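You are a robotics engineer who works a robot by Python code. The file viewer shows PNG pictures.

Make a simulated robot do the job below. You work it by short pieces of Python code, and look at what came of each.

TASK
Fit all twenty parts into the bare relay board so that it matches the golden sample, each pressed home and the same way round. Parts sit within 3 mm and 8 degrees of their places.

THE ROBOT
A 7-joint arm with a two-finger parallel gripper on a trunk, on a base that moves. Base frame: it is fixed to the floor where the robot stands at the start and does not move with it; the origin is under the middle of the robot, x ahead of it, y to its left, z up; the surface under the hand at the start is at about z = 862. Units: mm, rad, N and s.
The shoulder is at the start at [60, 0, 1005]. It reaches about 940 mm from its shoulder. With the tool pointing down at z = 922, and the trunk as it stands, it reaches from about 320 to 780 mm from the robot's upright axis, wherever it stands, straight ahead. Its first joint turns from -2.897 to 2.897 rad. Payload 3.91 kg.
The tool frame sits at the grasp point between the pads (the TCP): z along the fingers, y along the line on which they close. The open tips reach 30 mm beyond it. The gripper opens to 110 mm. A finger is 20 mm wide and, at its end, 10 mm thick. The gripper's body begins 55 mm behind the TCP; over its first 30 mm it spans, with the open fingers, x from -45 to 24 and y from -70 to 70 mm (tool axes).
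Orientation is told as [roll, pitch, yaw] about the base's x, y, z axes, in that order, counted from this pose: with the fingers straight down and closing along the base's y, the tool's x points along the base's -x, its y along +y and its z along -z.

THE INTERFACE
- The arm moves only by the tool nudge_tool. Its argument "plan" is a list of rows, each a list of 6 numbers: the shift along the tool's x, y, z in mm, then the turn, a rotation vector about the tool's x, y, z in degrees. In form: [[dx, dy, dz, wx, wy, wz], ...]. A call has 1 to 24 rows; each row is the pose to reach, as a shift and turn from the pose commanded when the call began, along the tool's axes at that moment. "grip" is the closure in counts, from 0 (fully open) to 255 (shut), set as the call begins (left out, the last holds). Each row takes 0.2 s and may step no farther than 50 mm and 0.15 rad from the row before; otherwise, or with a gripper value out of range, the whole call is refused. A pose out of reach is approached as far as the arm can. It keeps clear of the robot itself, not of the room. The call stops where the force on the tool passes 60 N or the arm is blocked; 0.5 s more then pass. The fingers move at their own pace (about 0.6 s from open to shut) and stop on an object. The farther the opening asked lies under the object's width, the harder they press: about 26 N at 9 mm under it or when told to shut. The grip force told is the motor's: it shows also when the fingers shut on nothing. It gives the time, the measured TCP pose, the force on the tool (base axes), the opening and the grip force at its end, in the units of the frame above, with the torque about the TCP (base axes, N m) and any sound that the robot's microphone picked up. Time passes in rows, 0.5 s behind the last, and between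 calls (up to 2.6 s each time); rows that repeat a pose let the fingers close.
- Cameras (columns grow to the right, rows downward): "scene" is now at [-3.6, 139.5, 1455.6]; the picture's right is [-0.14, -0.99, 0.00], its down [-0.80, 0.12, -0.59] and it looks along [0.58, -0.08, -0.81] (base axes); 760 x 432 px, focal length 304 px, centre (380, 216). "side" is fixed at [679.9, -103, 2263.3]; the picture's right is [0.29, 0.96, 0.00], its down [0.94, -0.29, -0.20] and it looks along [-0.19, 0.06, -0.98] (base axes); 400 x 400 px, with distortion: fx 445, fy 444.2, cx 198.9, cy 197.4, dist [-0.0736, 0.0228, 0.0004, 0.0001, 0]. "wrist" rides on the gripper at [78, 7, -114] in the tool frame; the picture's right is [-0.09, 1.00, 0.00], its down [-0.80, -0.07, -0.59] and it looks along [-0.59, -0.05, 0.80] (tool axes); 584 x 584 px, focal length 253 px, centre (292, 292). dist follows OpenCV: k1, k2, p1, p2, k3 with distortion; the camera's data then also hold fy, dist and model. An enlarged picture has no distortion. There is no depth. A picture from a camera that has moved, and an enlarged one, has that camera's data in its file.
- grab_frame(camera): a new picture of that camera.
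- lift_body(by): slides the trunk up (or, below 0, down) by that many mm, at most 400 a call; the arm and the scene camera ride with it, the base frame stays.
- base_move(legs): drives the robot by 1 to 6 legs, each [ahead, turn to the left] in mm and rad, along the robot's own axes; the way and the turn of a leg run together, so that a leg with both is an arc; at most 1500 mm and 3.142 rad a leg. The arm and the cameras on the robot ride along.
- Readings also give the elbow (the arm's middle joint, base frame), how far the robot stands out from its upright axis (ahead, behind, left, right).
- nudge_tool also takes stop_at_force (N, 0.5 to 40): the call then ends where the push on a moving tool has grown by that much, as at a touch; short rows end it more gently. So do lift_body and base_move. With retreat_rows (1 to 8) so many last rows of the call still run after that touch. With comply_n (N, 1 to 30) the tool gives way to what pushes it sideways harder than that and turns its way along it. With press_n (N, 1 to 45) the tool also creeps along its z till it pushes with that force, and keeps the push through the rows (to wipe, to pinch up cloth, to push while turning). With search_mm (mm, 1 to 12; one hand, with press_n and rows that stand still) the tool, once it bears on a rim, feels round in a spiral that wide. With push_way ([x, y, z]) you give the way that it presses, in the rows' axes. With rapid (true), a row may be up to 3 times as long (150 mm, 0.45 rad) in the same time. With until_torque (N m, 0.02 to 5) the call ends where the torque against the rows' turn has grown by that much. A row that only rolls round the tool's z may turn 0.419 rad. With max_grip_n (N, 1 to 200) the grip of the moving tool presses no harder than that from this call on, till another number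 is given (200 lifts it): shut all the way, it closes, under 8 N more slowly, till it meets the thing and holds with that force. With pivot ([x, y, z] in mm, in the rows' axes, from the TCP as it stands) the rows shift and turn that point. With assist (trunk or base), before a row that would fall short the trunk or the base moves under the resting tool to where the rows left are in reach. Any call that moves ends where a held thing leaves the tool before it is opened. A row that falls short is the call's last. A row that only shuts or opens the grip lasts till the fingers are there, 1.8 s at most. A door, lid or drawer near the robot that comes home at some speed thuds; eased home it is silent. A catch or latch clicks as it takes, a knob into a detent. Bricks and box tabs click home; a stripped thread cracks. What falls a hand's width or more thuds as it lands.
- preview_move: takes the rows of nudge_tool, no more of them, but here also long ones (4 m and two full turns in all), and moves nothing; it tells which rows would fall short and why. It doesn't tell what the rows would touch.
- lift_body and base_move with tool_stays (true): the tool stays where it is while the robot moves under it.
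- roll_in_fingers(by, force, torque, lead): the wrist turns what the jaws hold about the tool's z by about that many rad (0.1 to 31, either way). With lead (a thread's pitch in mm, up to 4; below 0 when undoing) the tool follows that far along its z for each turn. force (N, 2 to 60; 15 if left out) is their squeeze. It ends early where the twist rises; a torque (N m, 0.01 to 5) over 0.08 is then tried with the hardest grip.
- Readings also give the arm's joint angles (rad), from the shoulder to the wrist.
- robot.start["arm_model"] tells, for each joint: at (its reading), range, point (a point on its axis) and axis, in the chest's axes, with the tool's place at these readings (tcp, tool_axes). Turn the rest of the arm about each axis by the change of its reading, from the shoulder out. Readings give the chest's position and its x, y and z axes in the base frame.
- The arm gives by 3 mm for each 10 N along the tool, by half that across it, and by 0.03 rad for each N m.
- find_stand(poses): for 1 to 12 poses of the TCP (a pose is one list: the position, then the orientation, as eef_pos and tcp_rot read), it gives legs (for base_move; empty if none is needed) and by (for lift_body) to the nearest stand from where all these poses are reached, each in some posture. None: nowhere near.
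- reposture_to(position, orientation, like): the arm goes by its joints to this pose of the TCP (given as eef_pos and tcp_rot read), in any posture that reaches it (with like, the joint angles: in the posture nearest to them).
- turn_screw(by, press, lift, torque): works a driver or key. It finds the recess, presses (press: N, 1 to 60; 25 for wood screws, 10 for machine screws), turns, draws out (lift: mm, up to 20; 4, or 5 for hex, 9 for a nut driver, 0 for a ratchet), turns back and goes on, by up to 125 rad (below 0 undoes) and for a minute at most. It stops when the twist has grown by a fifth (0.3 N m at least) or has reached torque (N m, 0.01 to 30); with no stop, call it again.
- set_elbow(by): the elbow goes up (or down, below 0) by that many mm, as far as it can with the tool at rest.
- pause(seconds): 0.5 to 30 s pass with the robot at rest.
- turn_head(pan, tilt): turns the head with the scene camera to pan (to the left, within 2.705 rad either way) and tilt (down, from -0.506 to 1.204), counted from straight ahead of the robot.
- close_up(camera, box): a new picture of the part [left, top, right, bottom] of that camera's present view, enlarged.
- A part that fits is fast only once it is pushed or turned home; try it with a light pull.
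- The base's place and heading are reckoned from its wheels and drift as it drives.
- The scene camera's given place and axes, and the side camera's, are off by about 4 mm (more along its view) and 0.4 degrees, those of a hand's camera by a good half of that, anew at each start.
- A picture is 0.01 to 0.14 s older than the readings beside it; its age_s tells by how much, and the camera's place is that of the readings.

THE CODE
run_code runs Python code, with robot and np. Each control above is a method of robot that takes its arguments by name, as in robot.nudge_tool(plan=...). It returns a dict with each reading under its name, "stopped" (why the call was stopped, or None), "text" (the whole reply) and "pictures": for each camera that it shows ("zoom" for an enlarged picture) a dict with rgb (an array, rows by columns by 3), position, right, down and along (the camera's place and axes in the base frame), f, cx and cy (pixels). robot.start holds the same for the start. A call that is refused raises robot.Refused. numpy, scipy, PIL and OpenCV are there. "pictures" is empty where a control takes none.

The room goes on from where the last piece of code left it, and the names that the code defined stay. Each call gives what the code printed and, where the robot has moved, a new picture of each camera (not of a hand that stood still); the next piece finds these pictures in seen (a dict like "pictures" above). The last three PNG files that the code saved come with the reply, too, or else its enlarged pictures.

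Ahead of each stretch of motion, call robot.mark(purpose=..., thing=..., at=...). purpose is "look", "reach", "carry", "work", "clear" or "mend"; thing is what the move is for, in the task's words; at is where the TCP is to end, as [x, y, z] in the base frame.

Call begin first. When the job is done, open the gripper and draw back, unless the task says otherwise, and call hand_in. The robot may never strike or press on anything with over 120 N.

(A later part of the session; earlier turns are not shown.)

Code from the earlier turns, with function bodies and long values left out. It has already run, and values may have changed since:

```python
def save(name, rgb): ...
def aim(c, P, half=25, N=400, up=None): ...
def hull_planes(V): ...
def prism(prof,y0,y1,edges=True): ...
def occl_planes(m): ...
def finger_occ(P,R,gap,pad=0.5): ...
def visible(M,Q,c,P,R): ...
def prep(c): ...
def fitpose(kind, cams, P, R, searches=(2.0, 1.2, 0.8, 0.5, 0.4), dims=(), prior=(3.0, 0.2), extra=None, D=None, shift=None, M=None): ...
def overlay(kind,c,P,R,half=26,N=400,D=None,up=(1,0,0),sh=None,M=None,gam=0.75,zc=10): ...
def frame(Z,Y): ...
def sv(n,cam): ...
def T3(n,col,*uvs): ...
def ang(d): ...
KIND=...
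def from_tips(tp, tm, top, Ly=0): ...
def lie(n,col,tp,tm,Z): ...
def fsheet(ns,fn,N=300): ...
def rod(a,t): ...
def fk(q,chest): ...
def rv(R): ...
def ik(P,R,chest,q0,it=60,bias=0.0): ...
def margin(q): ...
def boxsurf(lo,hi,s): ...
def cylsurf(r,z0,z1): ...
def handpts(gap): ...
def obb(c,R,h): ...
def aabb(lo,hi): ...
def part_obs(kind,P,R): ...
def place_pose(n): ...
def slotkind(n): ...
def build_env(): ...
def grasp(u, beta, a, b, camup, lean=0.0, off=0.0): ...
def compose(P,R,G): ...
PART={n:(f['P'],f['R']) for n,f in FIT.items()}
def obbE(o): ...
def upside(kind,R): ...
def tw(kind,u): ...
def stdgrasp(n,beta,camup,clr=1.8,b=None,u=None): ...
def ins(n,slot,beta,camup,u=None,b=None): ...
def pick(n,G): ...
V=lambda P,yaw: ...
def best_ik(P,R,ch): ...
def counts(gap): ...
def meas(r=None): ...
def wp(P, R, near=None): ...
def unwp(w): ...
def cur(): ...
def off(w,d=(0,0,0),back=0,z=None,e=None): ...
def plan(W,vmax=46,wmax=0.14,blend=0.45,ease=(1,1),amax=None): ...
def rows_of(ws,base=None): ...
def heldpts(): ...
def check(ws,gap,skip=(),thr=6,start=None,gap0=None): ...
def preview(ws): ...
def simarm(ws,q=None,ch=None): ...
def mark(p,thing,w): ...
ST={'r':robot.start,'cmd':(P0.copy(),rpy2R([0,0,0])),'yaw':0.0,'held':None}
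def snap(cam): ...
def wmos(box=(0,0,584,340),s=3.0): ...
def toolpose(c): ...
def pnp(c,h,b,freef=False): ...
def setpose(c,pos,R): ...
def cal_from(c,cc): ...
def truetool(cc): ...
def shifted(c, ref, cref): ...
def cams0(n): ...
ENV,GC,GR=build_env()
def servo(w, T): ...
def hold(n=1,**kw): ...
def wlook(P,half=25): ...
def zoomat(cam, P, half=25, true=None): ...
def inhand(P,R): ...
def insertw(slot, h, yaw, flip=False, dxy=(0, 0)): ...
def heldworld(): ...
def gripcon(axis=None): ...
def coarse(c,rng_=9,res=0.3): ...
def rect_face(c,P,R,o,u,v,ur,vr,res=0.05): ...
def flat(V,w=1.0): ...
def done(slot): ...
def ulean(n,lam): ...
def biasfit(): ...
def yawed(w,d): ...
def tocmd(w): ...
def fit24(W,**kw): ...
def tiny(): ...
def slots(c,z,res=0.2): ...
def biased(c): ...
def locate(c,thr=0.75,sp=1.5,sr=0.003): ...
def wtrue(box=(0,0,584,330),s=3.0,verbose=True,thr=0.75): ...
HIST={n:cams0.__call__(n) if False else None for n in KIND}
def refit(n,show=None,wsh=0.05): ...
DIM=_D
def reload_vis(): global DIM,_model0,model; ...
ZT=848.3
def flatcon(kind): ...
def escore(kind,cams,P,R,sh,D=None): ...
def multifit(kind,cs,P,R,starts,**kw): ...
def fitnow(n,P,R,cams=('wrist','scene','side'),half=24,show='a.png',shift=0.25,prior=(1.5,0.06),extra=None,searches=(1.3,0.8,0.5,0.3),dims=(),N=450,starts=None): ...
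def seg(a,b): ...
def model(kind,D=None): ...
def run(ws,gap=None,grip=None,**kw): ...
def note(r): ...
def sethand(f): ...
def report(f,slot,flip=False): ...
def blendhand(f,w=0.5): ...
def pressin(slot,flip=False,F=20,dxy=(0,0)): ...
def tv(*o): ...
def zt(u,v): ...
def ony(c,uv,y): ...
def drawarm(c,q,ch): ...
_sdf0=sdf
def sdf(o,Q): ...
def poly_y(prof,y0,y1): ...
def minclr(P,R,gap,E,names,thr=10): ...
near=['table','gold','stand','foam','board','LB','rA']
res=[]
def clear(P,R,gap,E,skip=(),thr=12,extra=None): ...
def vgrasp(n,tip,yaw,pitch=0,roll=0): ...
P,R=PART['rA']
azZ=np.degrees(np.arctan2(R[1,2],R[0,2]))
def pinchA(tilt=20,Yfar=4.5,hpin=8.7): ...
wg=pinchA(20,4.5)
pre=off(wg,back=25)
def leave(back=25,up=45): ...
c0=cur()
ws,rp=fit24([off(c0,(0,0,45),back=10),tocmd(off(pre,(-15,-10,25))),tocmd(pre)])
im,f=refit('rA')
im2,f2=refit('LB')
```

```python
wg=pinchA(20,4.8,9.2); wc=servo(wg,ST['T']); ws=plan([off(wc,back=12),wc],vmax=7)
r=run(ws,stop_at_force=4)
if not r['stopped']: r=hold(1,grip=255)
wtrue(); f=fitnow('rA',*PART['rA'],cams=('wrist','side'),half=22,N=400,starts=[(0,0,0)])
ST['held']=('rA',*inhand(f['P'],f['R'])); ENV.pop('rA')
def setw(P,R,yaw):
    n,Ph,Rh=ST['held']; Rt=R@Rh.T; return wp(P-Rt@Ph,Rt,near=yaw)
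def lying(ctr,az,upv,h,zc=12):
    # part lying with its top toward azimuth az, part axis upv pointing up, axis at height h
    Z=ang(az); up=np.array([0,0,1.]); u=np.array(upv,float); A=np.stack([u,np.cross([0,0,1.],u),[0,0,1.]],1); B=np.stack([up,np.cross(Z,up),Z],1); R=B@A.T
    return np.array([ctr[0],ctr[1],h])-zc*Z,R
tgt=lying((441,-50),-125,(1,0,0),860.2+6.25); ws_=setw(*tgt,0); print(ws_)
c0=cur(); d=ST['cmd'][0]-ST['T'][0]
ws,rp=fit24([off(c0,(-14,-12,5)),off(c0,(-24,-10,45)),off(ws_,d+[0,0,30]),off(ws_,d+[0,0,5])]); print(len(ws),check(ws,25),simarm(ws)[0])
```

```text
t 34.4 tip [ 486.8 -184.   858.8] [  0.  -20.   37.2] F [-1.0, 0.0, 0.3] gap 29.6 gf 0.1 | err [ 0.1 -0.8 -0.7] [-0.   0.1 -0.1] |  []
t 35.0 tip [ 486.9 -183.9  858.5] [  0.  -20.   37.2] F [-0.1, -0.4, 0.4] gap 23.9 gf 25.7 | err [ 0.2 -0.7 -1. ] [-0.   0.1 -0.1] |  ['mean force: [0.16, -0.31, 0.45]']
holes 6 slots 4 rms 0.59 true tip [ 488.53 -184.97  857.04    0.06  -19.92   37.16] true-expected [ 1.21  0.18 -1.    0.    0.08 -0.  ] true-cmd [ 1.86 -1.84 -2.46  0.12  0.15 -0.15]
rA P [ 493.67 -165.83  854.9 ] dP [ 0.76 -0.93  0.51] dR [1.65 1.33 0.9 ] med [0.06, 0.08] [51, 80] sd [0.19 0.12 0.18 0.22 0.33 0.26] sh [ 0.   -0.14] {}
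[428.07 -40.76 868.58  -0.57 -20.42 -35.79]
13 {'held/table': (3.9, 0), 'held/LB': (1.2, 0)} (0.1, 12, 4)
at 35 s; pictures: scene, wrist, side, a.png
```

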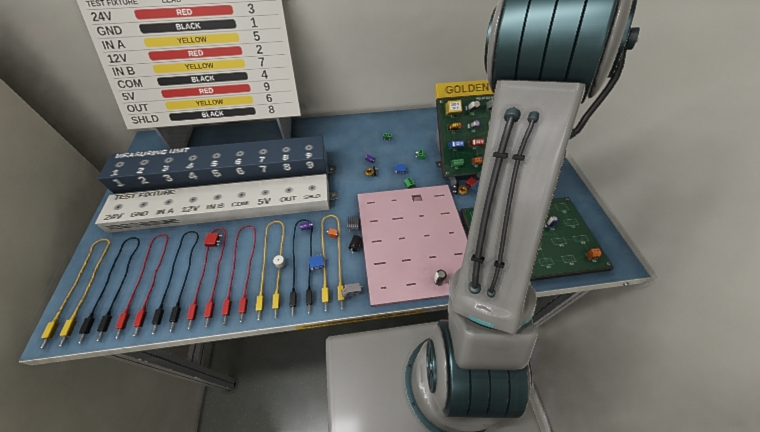

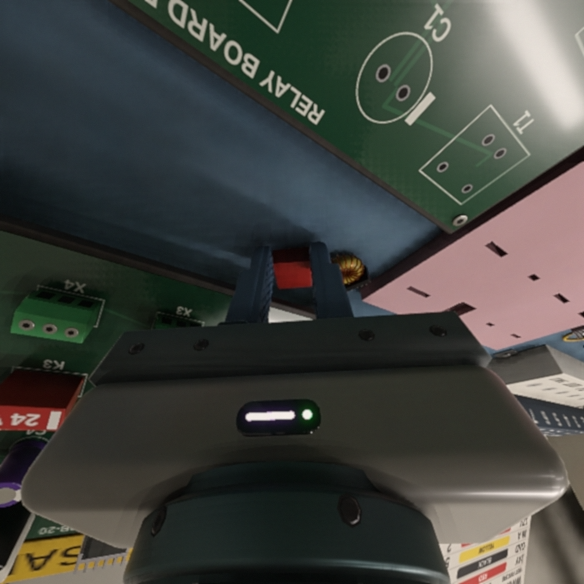

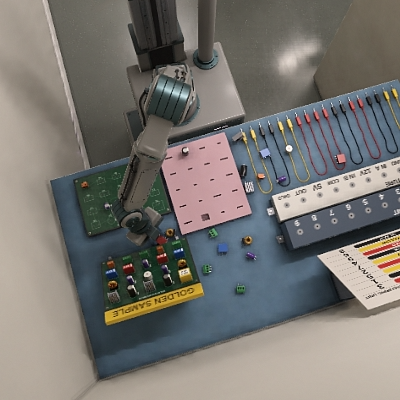

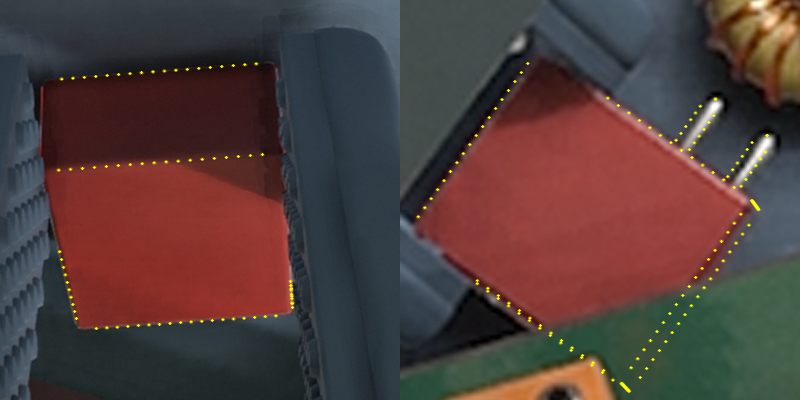

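```python
tgt=lying((458,-62),-125,(1,0,0),860.2+6.25); ws_=setw(*tgt,0); d=np.array([-1.5,1,1.8])
ws,rp=fit24([off(c0,(-10,-12,4)),off(c0,(-22,-10,42)),off(ws_,d+[0,0,30]),off(ws_,d+[0,0,0.8])]); print(len(ws),check(ws,25),simarm(ws)[0])
mark('carry','red relay',ws_); r=run(ws)
wtrue(); f=fitnow('rA',*heldworld(),cams=('wrist','side'),half=24,N=400,prior=(3,0.2)); print(f['P'],f['R'][:,0])
```

```text
13 {'held/table': (4.2, 0), 'held/LB': (2.1, 0), 'held/foam': (2.6, 12)} (0.15, 12, 4)
t 38.0 tip [443.5 -54.3 870.1] [ -0.5 -20.6 -35.6] F [1.2, -1.0, 2.7] gap 23.9 gf 26.3 | err [-0.2 -2.5 -1.1] [-0.1 -0.2  0.2] |  []
holes 14 slots 6 rms 0.42 true tip [444.5  -52.79 868.99  -0.48 -20.54 -35.7 ] true-expected [ 0.94  0.5  -1.96 -0.11  0.05 -0.08] true-cmd [ 0.93 -1.03 -2.18  0.09 -0.13  0.09]
rA P [464.5  -52.29 866.59] dP [ 0.19 -0.14 -0.33] dR [ 0.66  0.47 -0.44] med [0.02, 0.1] [62, 93] sd [0.15 0.13 0.15 0.19 0.26 0.16] sh [ 0.23 -0.08] {}
[464.5  -52.29 866.59] [ 0.01 -0.01  1.  ]
at 38 s; pictures: scene, wrist, side, a.png
```

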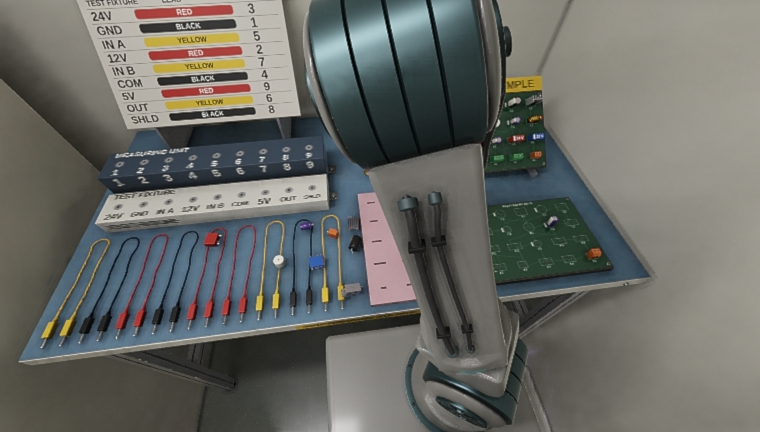

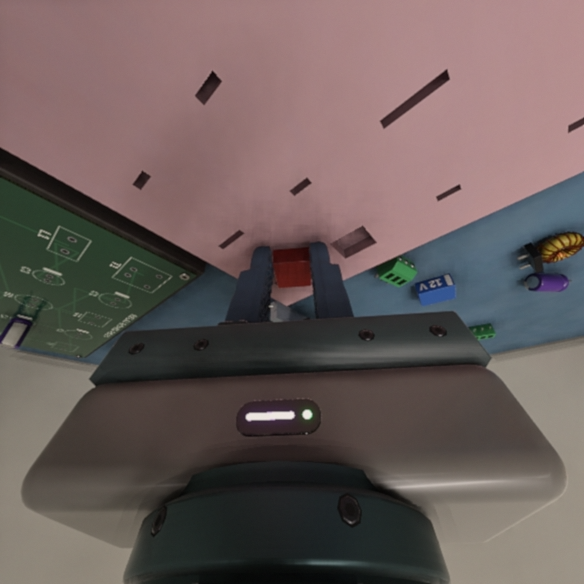

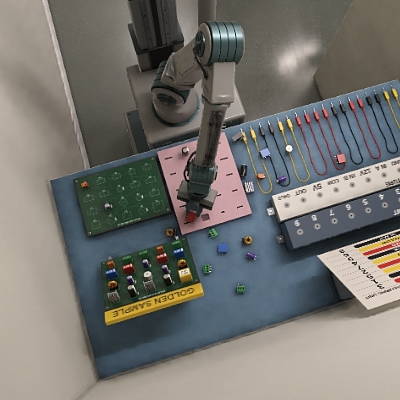

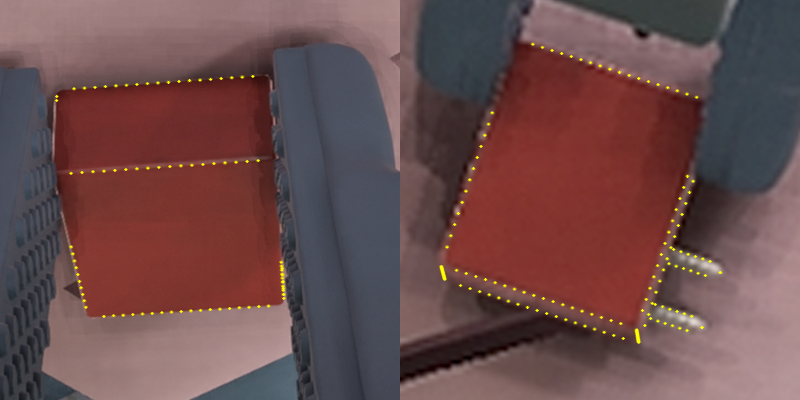

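```python
def drop(f):
    n=ST['held'][0]; PART[n]=(f['P'],f['R']); ENV[n]=part_obs(KIND[n],*PART[n]); ST['held']=None; HIST[n]=f['cams']
drop(f)
G,u,w=stdgrasp('rA',45,0,clr=2.8,b=12); wg=wp(*compose(*PART['rA'],G),near=50); pre=off(wg,(0,0,20)); print(wg)
d=cur()[:3]-wp(*ST['T'])[:3]; c0=cur()
ws,rp=fit24([off(c0,(0,0,26)),off(pre,d+[0,0,8]),off(pre,d)]); print(len(ws),check(ws,37),simarm(ws)[0])
mark('clear','red relay',off(c0,(0,0,26))); r=hold(1,gap=37)
mark('reach','red relay',wg); r=run(ws)
wtrue(); HIST['rA']=[]
def lyingcon(z0,k=0): return lambda P,R,D:[(P[2]-z0)/0.2,R[2,2]/0.004,R[2,1-k]/0.004]
f=fitnow('rA',*PART['rA'],half=24,N=400,prior=(2,0.1),extra=lyingcon(860.2+6.25),starts=[(0,0,0)])
```

```text
[457.59 -62.12 870.13   0.91 -45.35  54.03]
15 {} (0.03, 6, 4)
t 38.6 tip [443.  -54.1 869.6] [ -0.5 -20.6 -35.6] F [0.1, -0.5, -0.7] gap 36.9 gf 0.0 | err [-0.7 -2.3 -1.6] [-0.1 -0.2  0.2] |  ['mean force: [0.43, -0.13, 1.14]']
t 42.4 tip [458.5 -63.1 891.6] [  0.9 -45.1  54. ] F [0.3, 0.1, -0.3] gap 36.9 gf 0.1 | err [ 1.9 -2.  -0.6] [-0.2  0.2  0. ] |  []
holes 0 slots 8 rms 0.21 true tip [458.43 -63.73 889.04   0.94 -45.16  54.04] true-expected [-0.57 -0.82 -1.79 -0.02  0.05  0.05] true-cmd [ 1.77 -2.63 -3.28  0.03  0.19  0.  ]
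rA P [464.19 -52.03 866.55] dP [-0.32  0.26 -0.03] dR [-0.59 -0.17  0.22] med [0.05, 0.06, 0.1] [98, 106, 119] sd [0.09 0.11 0.06 0.11 0.13 0.14] sh [ 0.34 -0.21 -0.29 -0.01] {}
at 42 s; pictures: scene, wrist, side, a.png
```

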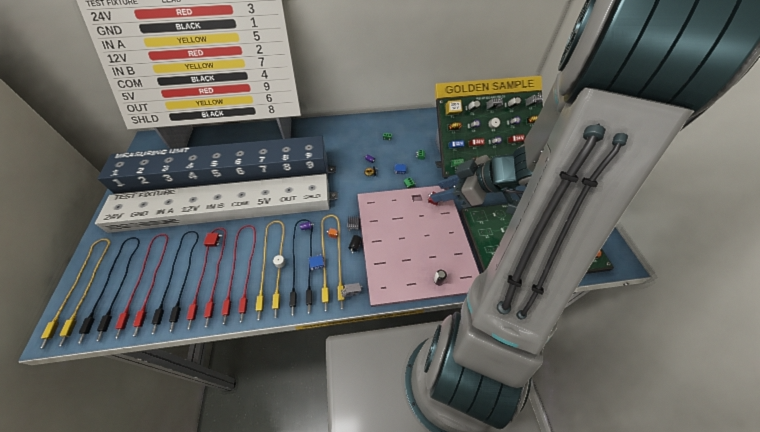

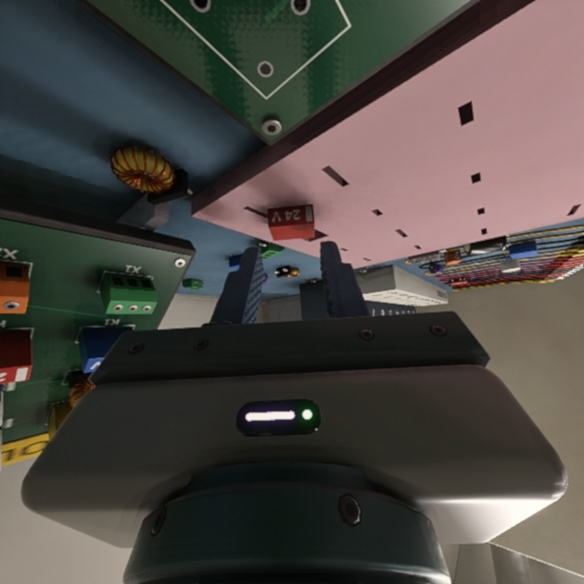

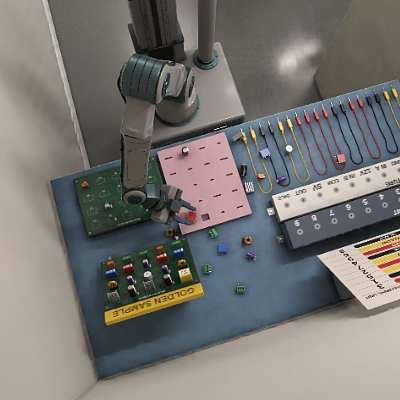

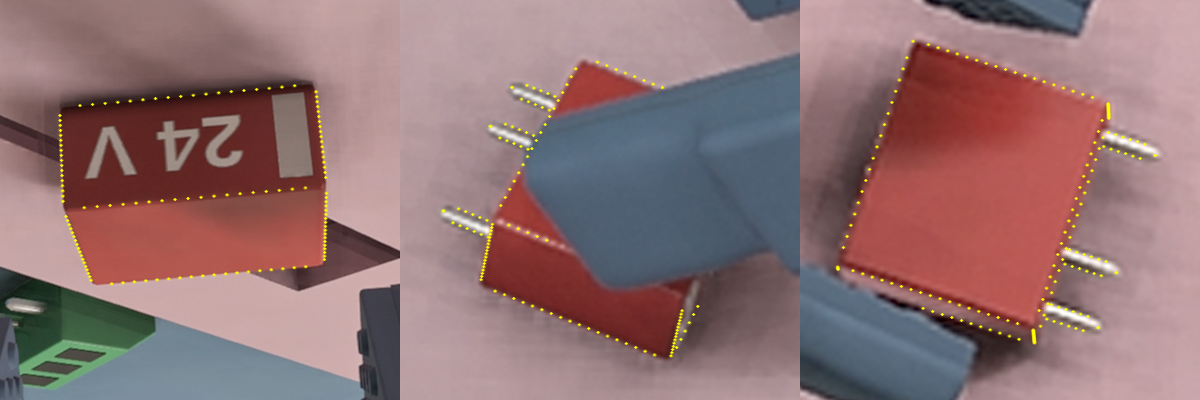

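```python
_model2=model
def model(kind,D=None):
    D=D or DIM[kind]; M=_model2(kind,D)
    if kind=='K': z=D['h']+0.1; M.append(flat([(-5.1,9.5,z),(5.1,9.5,z),(5.1,13,z),(-5.1,13,z)]))
    return M
def grab(n,wg,gap=None,via=None,cams=('wrist','scene','side'),F=5,con=True,prior=(1.0,0.04),**kw):
    wc=servo(wg,ST['T']); c=cur(); via=via if via is not None else np.r_[wc[:2],wc[2]+0.55*(c[2]-wc[2]),wc[3:]]
    r=run(plan([via,wc],vmax=6,wmax=0.06),gap=gap,stop_at_force=F)
    if r['stopped']: print('STOPPED before grasp'); wtrue(); tiny(); return None
    r=hold(1,grip=255); wtrue(); ST['held']=(n,*inhand(*PART[n])); ENV.pop(n,None)
    f=fitnow(n,*PART[n],cams=cams,half=24,N=380,extra=gripcon() if con else None,prior=prior,**kw); sethand(f); print('in hand',ST['held'][1],np.degrees(rv(f['R']@PART[n][1].T))); return f
PART['rA']=(f['P'],f['R']); G,u,w=stdgrasp('rA',45,0,clr=2.8,b=12); wg=wp(*compose(*PART['rA'],G),near=50)
f=grab('rA',wg)
def carry(slot,yaw,flip=False,lift=(0,0,50),via=(0,0,45),h=12,mid=None,gap=30):
    w1=insertw(slot,h,yaw,flip); c0=cur(); W=[off(c0,lift)]+(mid or [])+[tocmd(off(w1,via)),tocmd(w1)]
    ws,rp=fit24(W); print('to',w1,len(ws),rp,check(ws,gap),simarm(ws),'at home:',clear(*unwp(insertw(slot,0,yaw,flip)),gap+6,ENV,thr=8)); return ws,rp
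BIAS=biasfit()[0]; print(BIAS)
ws,rp=carry('K3',0)
```

```text
t 44.0 tip [458.  -58.2 872.5] [  0.2 -45.4  54.9] F [0.2, 0.1, -0.1] gap 36.9 gf 0.1 | err [ 2.5  1.  -1. ] [ 0.2 -0.1  0.2] |  []
t 44.6 tip [457.1 -60.1 873.3] [  0.1 -45.2  54.8] F [0.3, -0.2, -0.1] gap 27.8 gf 26.1 | err [ 1.6 -0.8 -0.2] [ 0.  -0.1  0. ] |  ['mean force: [0.03, 0.17, -0.06]']
holes 0 slots 7 rms 0.17 true tip [458.27 -60.74 870.07   0.19 -45.15  54.94] true-expected [-1.05 -0.3  -0.35  0.02  0.07 -0.1 ] true-cmd [ 2.74 -1.52 -3.4  -0.01  0.01  0.2 ]
rA P [464.49 -52.39 866.56] dP [ 0.31 -0.36  0.01] dR [-0.24 -0.38  0.01] med [0.08, 0.13, 0.07] [119, 64, 92] sd [0.1  0.13 0.06 0.19 0.16 0.19] sh [0.19 0.3  0.09 0.22] {}
in hand [-4.86 -0.33 39.85] [-0.24 -0.38  0.01]
[ 2.64 -0.18 -1.64  2.25  0.36 -1.06]
to [ 305.5  -309.73  886.91    0.22   44.84   -0.27] 18 False {'held/board': (4.3, 17)} ((0.25, 0, 4), array([ 0.33,  0.67, -0.43,  1.78, -0.25,  1.35, -0.62])) at home: {'fing/board': 3.3}
at 45 s; pictures: scene, wrist, side, a.png
```

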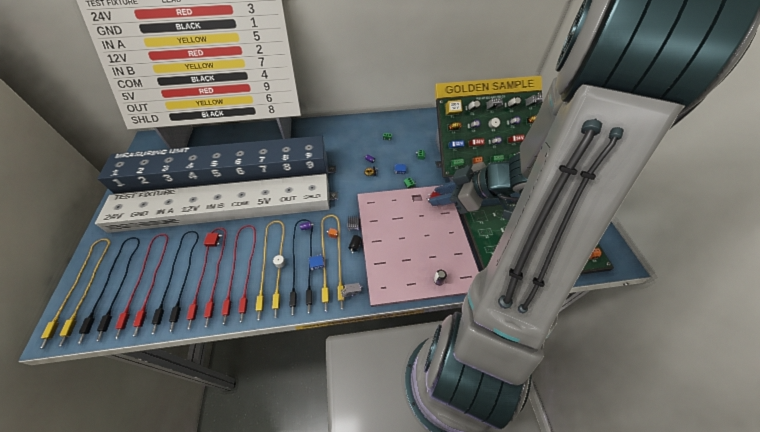

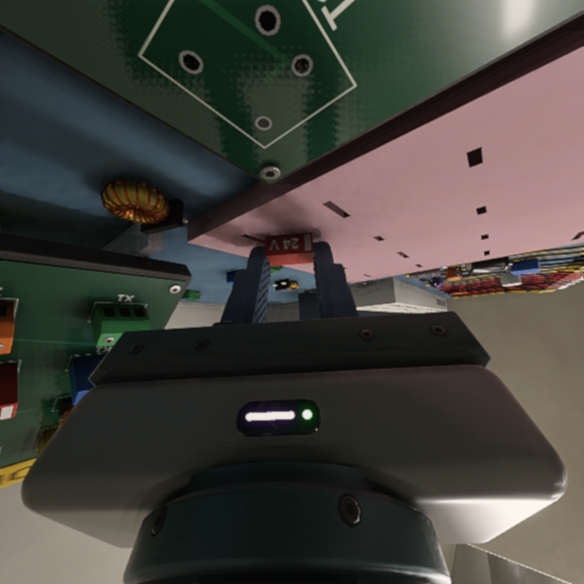

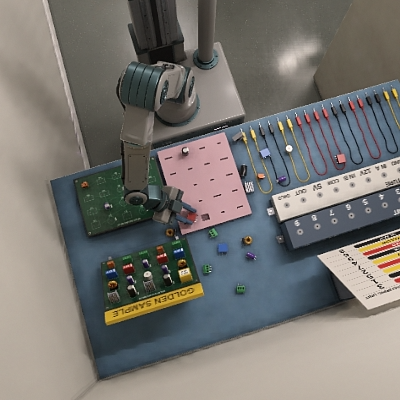

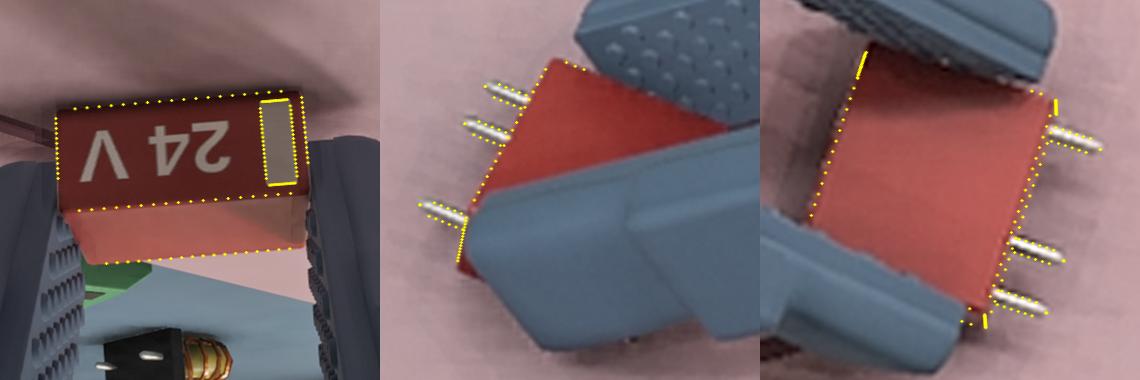

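```python
_run0=run
def run(ws,**kw):
    r=_run0(ws,**kw); P,R=meas(r)
    if not r['stopped'] and np.linalg.norm(r['force'])<2 and len(ws)>1: ST['cmd']=(ST['cmd'][0]+0.4*(P-ST['cmd'][0]),ST['cmd'][1])
    return r
def above(slot,flip=False,cams=('wrist','scene','side'),**kw):
    wtrue(); f=fitnow(ST['held'][0],*heldworld(),cams=cams,half=24,N=380,extra=gripcon(),prior=(0.7,0.03),**kw); report(f,slot,flip); return f
mark('carry','red relay',insertw('K3',0,0)); r=run(ws,rapid=rp); f=above('K3')
```

```text
t 48.7 tip [ 304.9 -311.1  885.3] [ 0.3 44.9 -0.1] F [0.1, 0.3, -0.4] gap 27.8 gf 26.0 | err [ 1.2 -1.2 -0.9] [0.  0.  0.2] |  []
holes 26 slots 0 rms 0.69 true tip [ 307.08 -311.06  883.91    0.4    44.89    0.01] true-expected [-0.4   0.42 -0.15 -0.09  0.13 -0.  ] true-cmd [ 2.88 -0.68 -1.94  0.19  0.05  0.28]
rA P [ 303.72 -311.3   873.98] dP [0.15 0.01 0.47] dR [-0.04 -0.25 -0.57] med [0.07, 0.15, 0.11] [120, 166, 111] sd [0.08 0.05 0.21 0.19 0.16 0.14] sh [ 0.06  0.06 -0.16  0.  ] {}
K3 offset [ 1.72 -1.3   9.48] tilt/yaw [ 0.1  -0.2  -0.42] pin tips [ 1.75 -1.29  2.48]
at 49 s; pictures: scene, wrist, side, a.png
```

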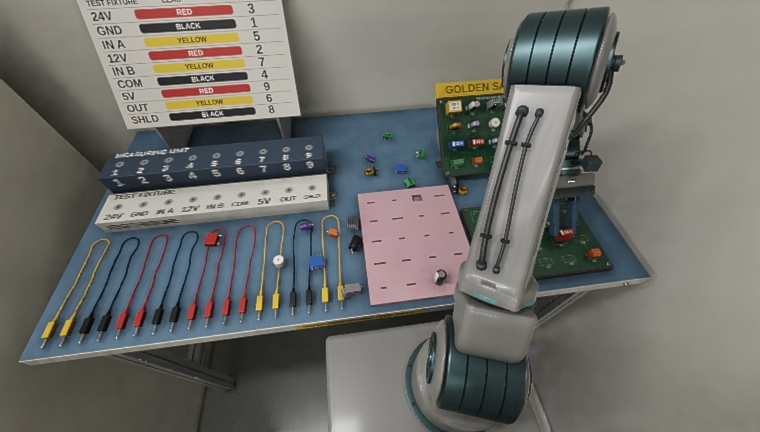

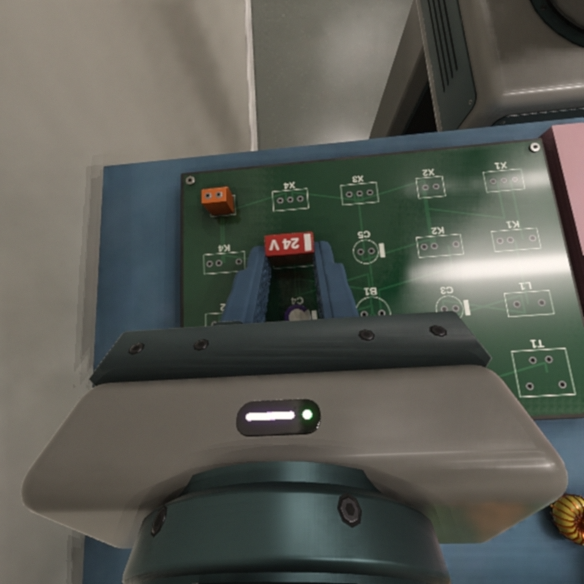

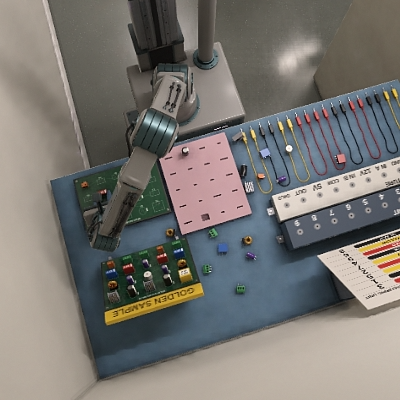

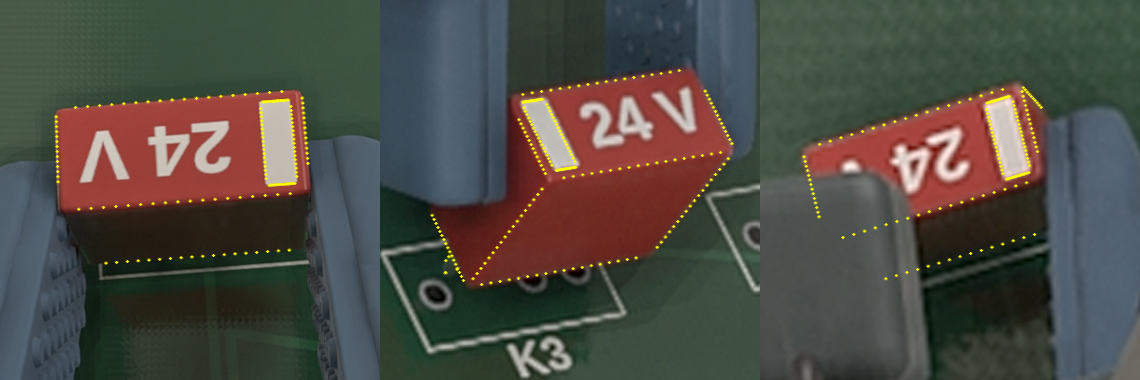

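```python
def seat(slot,f,thing,flip=False,w=0.6,cams=('wrist','scene','side'),F=20,dxy=(0,0)):
    blendhand(f,w); mark('work',thing,insertw(slot,0,ST['yaw'],flip)); r=pressin(slot,flip,F,dxy)
    wtrue(); f=fitnow(ST['held'][0],*heldworld(),cams=cams,half=24,N=300,extra=gripcon(),prior=(1.5,0.06),starts=[(0,0,0)]); report(f,slot,flip); return f
f=seat('K3',f,'red relay')
```

```text
t 52.1 tip [ 303.5 -309.4  875.3] [ 0.2 45.1  0. ] F [3.5, -0.9, 0.2] gap 27.8 gf 26.6 | err [ 2.2 -0.4  6.6] [0.1 0.2 0.1] | stopped in row 13: the force on the tool changed by as much as was asked; the commanded pose now lies on the row's line, as far along as the tool got ['heard: snap']
holes 23 slots 0 rms 0.59 true tip [ 305.35 -309.79  874.36    0.24   45.33    0.02] true-expected [ 0.4  -0.37 -0.01  0.09 -0.01  0.12] true-cmd [ 3.45 -0.76 -1.2   0.18  0.38  0.21]
rA P [ 302.13 -310.    864.43] dP [0.28 0.07 0.17] dR [ 0.13 -0.75 -0.2 ] med [0.05, 0.11, 0.1] [121, 165, 112] sd [0.07 0.05 0.2  0.19 0.12 0.13] sh [ 0.11 -0.01 -0.05  0.11] {}
K3 offset [ 0.13 -0.   -0.07] tilt/yaw [ 0.13 -0.41 -0.28] pin tips [ 0.18  0.01 -7.07]
at 52 s; pictures: scene, wrist, side, a.png
```

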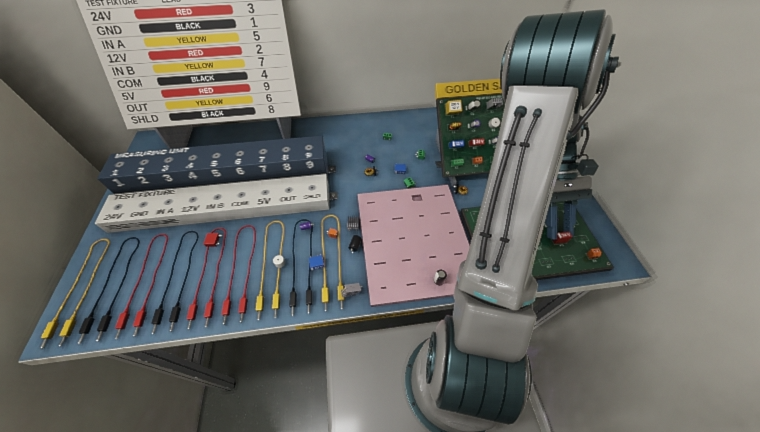

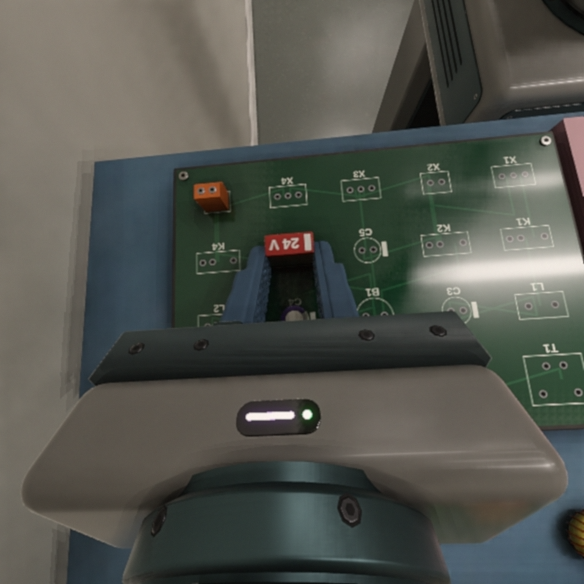

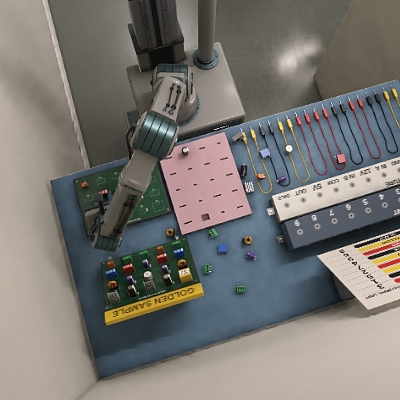

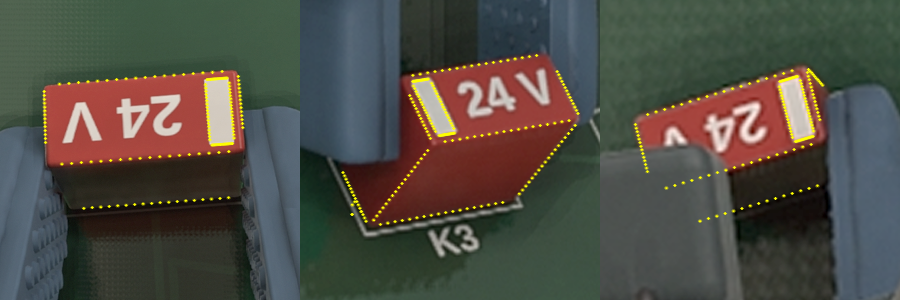

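```python
done('K3')
G,u,w=stdgrasp('LB',42,1,clr=1.6,b=11); wg=yawed(wp(*compose(*PART['LB'],G),near=-110),-4); print(wg,clear(*unwp(wg),33,ENV,thr=12))
pre=off(wg,(-6,-2,22)); c0=cur()
ws,rp=fit24([off(c0,(0,0,25),back=20),tocmd(off(pre,(-50,-15,25))),tocmd(pre)]); print(len(ws),rp,check(ws,35,thr=8),simarm(ws))
P2,R2=compose(*place_pose('L2'),G); print(wp(P2,R2),clear(P2,R2,33,ENV,thr=12))
tiny()
```

```text
[ 485.6  -137.66  858.63   -0.51   50.52 -114.24] {'body/gold': 9.3, 'fing/table': 1.8, 'fing/gold': 6.6, 'fing/stand': 8.1, 'fing/LB': 2.7}
19 False {'fing/K3': (2.1, 0)} ((0.28, 8, 6), array([ 0.35,  0.63, -0.47,  1.99,  1.1 ,  1.35,  0.48]))
[ 343.47 -362.    875.5     0.    -42.      0.  ] {'fing/board': 4.3, 'fing/K3': 9.7}
at 52 s; pictures: none, as the robot has not moved
```

```python
def depart(thing,gap,W,nxt,wg,skip=()):
    ws,rp=fit24(W); print(len(ws),rp,check(ws,gap,skip=skip),simarm(ws)[0])
    mark('clear',thing,W[0]); r=hold(1,gap=gap)
    mark('reach',nxt,wg); r=run(ws,rapid=rp); wtrue(); return r
r=depart('red relay',35,[off(c0,(0,0,25),back=20),tocmd(off(pre,(-50,-15,25))),tocmd(pre)],'toroid choke',wg)
im,f=refit('LB'); save('a.png',im)
```

```text
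19 False {'fing/K3': (2.1, 0)} (0.28, 8, 6)
t 52.8 tip [ 302.9 -310.2  874.6] [ 0.1 44.7 -0.1] F [0.0, 0.3, 0.1] gap 34.8 gf 0.0 | err [ 0.9 -1.2 -0.9] [ 0.  -0.2  0. ] |  ['mean force: [0.88, 0.09, 0.13]']
t 56.9 tip [ 475.8 -139.5  877.3] [  -0.9   50.4 -114.6] F [-1.1, -0.1, -0.3] gap 34.8 gf 0.1 | err [-0.5  0.4 -2.5] [ 0.   0.2 -0.1] |  []
holes 0 slots 15 rms 0.20 true tip [ 478.15 -140.5   877.76   -0.72   50.54 -114.61] true-expected [-1.23 -0.51 -0.25 -0.19 -0.05 -0.16] true-cmd [ 1.97 -0.77 -1.08 -0.22  0.02 -0.37]
LB P [ 489.5  -127.23  855.39] dP [ 0.13 -0.06 -0.2 ] dR [-0.14 -0.49  0.  ] med [0.08, 0.16, 0.12, 0.06] sh [ 0.01 -0.01  0.11  0.11 -0.07  0.05 -0.03  0.01]
at 57 s; pictures: scene, wrist, side, a.png
```

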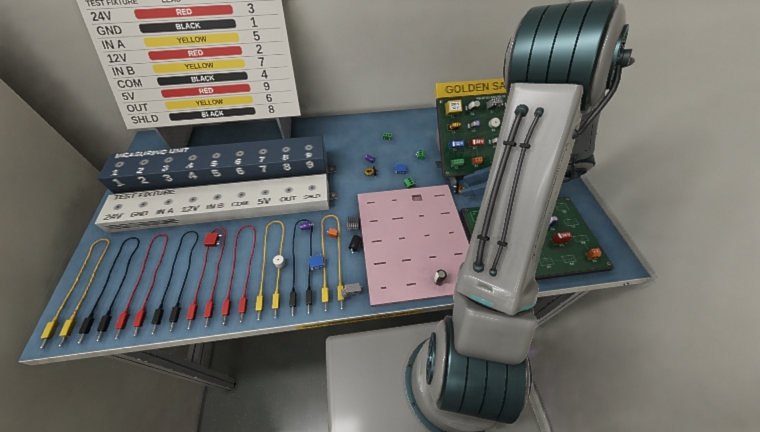

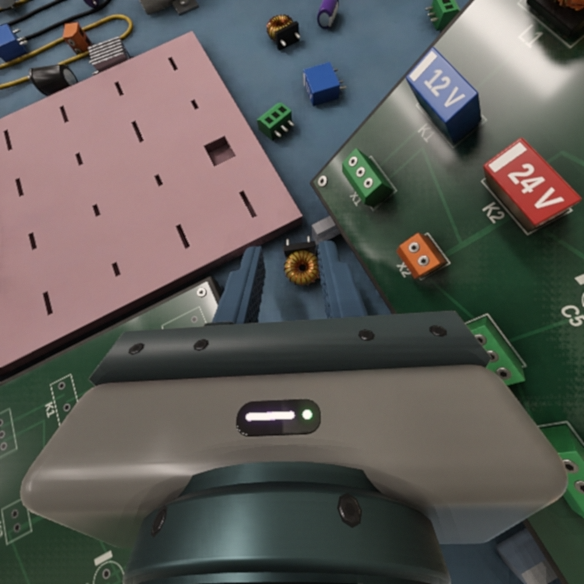

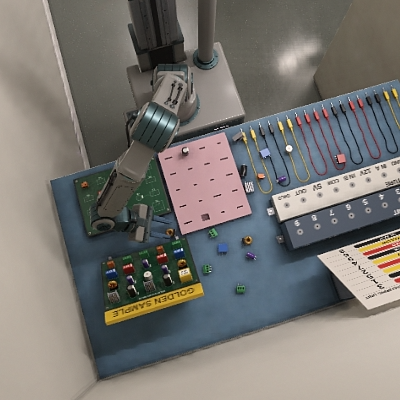

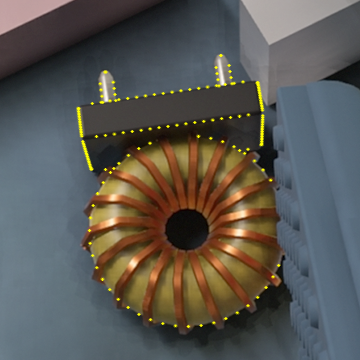

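```python
G,u,w=stdgrasp('LB',42,1,clr=1.6,b=11); wg=yawed(wp(*compose(*PART['LB'],G),near=-110),-3); print(wg,clear(*unwp(wg),35,ENV,thr=10))
f=grab('LB',wg,prior=(1.5,0.1))
ws,rp=carry('L2',0,lift=(-25,-8,45),via=(10,15,50))
```

```text
[ 485.71 -137.71  858.42    0.29   50.56 -112.63] {'body/gold': 8.5, 'fing/table': 1.6, 'fing/gold': 5.6, 'fing/stand': 8.2, 'fing/LB': 3.8}
t 58.6 tip [ 482.6 -136.6  859.7] [   0.3   50.9 -112.6] F [-0.1, -0.4, 0.0] gap 34.8 gf 0.0 | err [-1.2  0.3  0. ] [ 0.4 -0.1 -0.3] |  []
t 59.2 tip [ 482.6 -136.7  859.3] [   0.3   50.8 -112.1] F [-0.4, -0.1, 0.1] gap 26.2 gf 26.3 | err [-0.5 -0.  -0.3] [0.3 0.  0.3] |  ['mean force: [0.33, -0.05, 0.22]']
holes 0 slots 11 rms 0.21 true tip [ 485.48 -137.27  858.97    0.5    50.75 -112.14] true-expected [-1.33 -0.27 -1.21 -0.07  0.02 -0.05] true-cmd [ 2.23 -0.44 -0.54 -0.01  0.22  0.12]
LB P [ 488.65 -126.77  855.34] dP [-0.86  0.46 -0.04] dR [ 0.46 -0.01  0.3 ] med [0.11, 0.08, 0.14] [149, 146, 129] sd [0.04 0.09 0.2  0.15 0.27 0.31] sh [-0.    0.12  0.04 -0.01] {}
in hand [ 4.1  -1.12 40.74] [ 0.46 -0.01  0.3 ]
to [ 342.81 -361.47  887.25    3.98  -42.19   -2.25] 22 False {} ((0.31, 17, 4), array([ 0.91,  0.41, -0.39,  2.21,  1.32,  0.9 , -2.3 ])) at home: {'fing/board': 2.6}
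at 59 s; pictures: scene, wrist, side, a.png
```

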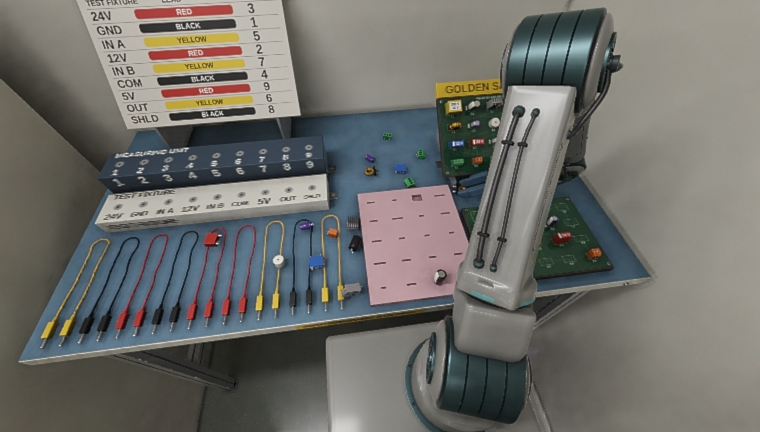

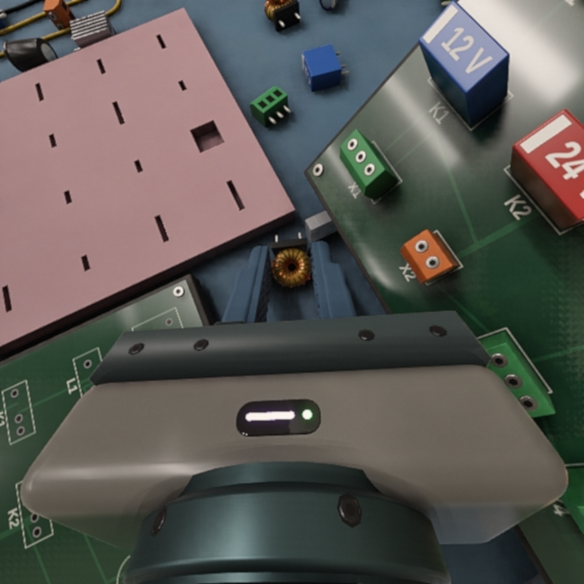

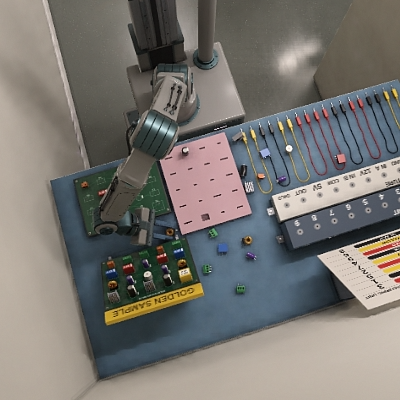

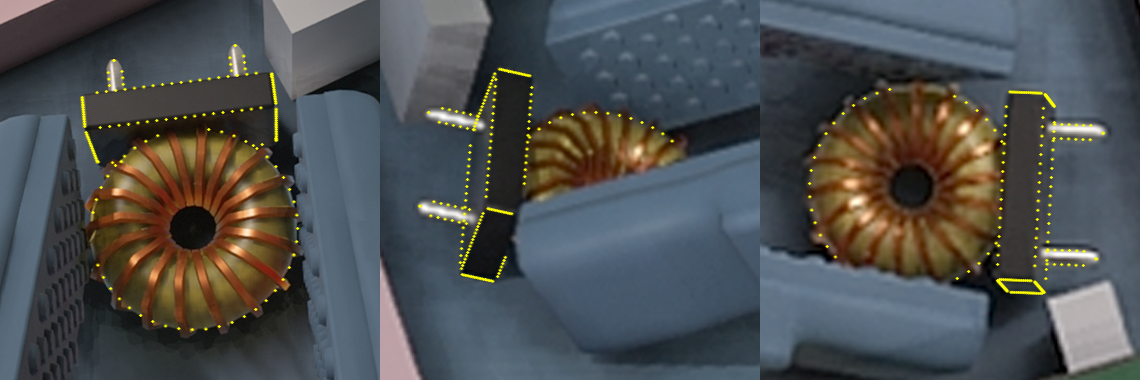

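```python
mark('carry','toroid choke',insertw('L2',0,0)); r=run(ws,rapid=rp); f=above('L2',cams=('wrist','side'))
def lowshot(P,half=45,name='b.png'):
    z=zoomat('wrist',P,half,ST['wc']); v=aim(z,P,half,900,up=(0,0,1)); save(name,np.clip(255*(v['rgb'][250:650]/255.)**0.5,0,255)); return z
LOW2=lowshot(np.array([565,-194,860.]),55); LOWM2=ST['wc']
```

```text
t 61.2 tip [ 431.5 -195.6  915.1] [  1.8  28.  -84.7] F [0.5, 0.4, 0.3] gap 0.1 gf 20.3 | err [109.5 153.3  29.8] [ 50.4  56.8 -71.5] | stopped in row 8: the held thing left the tool; the commanded pose is now the measured one []
holes 26 slots 8 rms 0.61 true tip [ 434.88 -194.54  914.1     1.81   28.02  -84.62] true-expected [-0.35 -1.44  0.22 -0.07  0.06  0.13] true-cmd [2.98 0.61 0.84 0.44 0.6  0.21]
LB P [ 433.47 -185.92  907.37] dP [0.18 0.06 0.84] dR [ 3.27  1.02 -0.16] med [0.22, 0.09] [11, 13] sd [0.13 0.36 0.65 0.58 1.66 1.32] sh [-0.05 -0.08] {}
L2 offset [ 86.47 176.08  42.87] tilt/yaw [ 52.48  59.9  -70.74] pin tips [ 85.64 182.75  40.89]
at 61 s; pictures: scene, wrist, side, a.png, b.png
```

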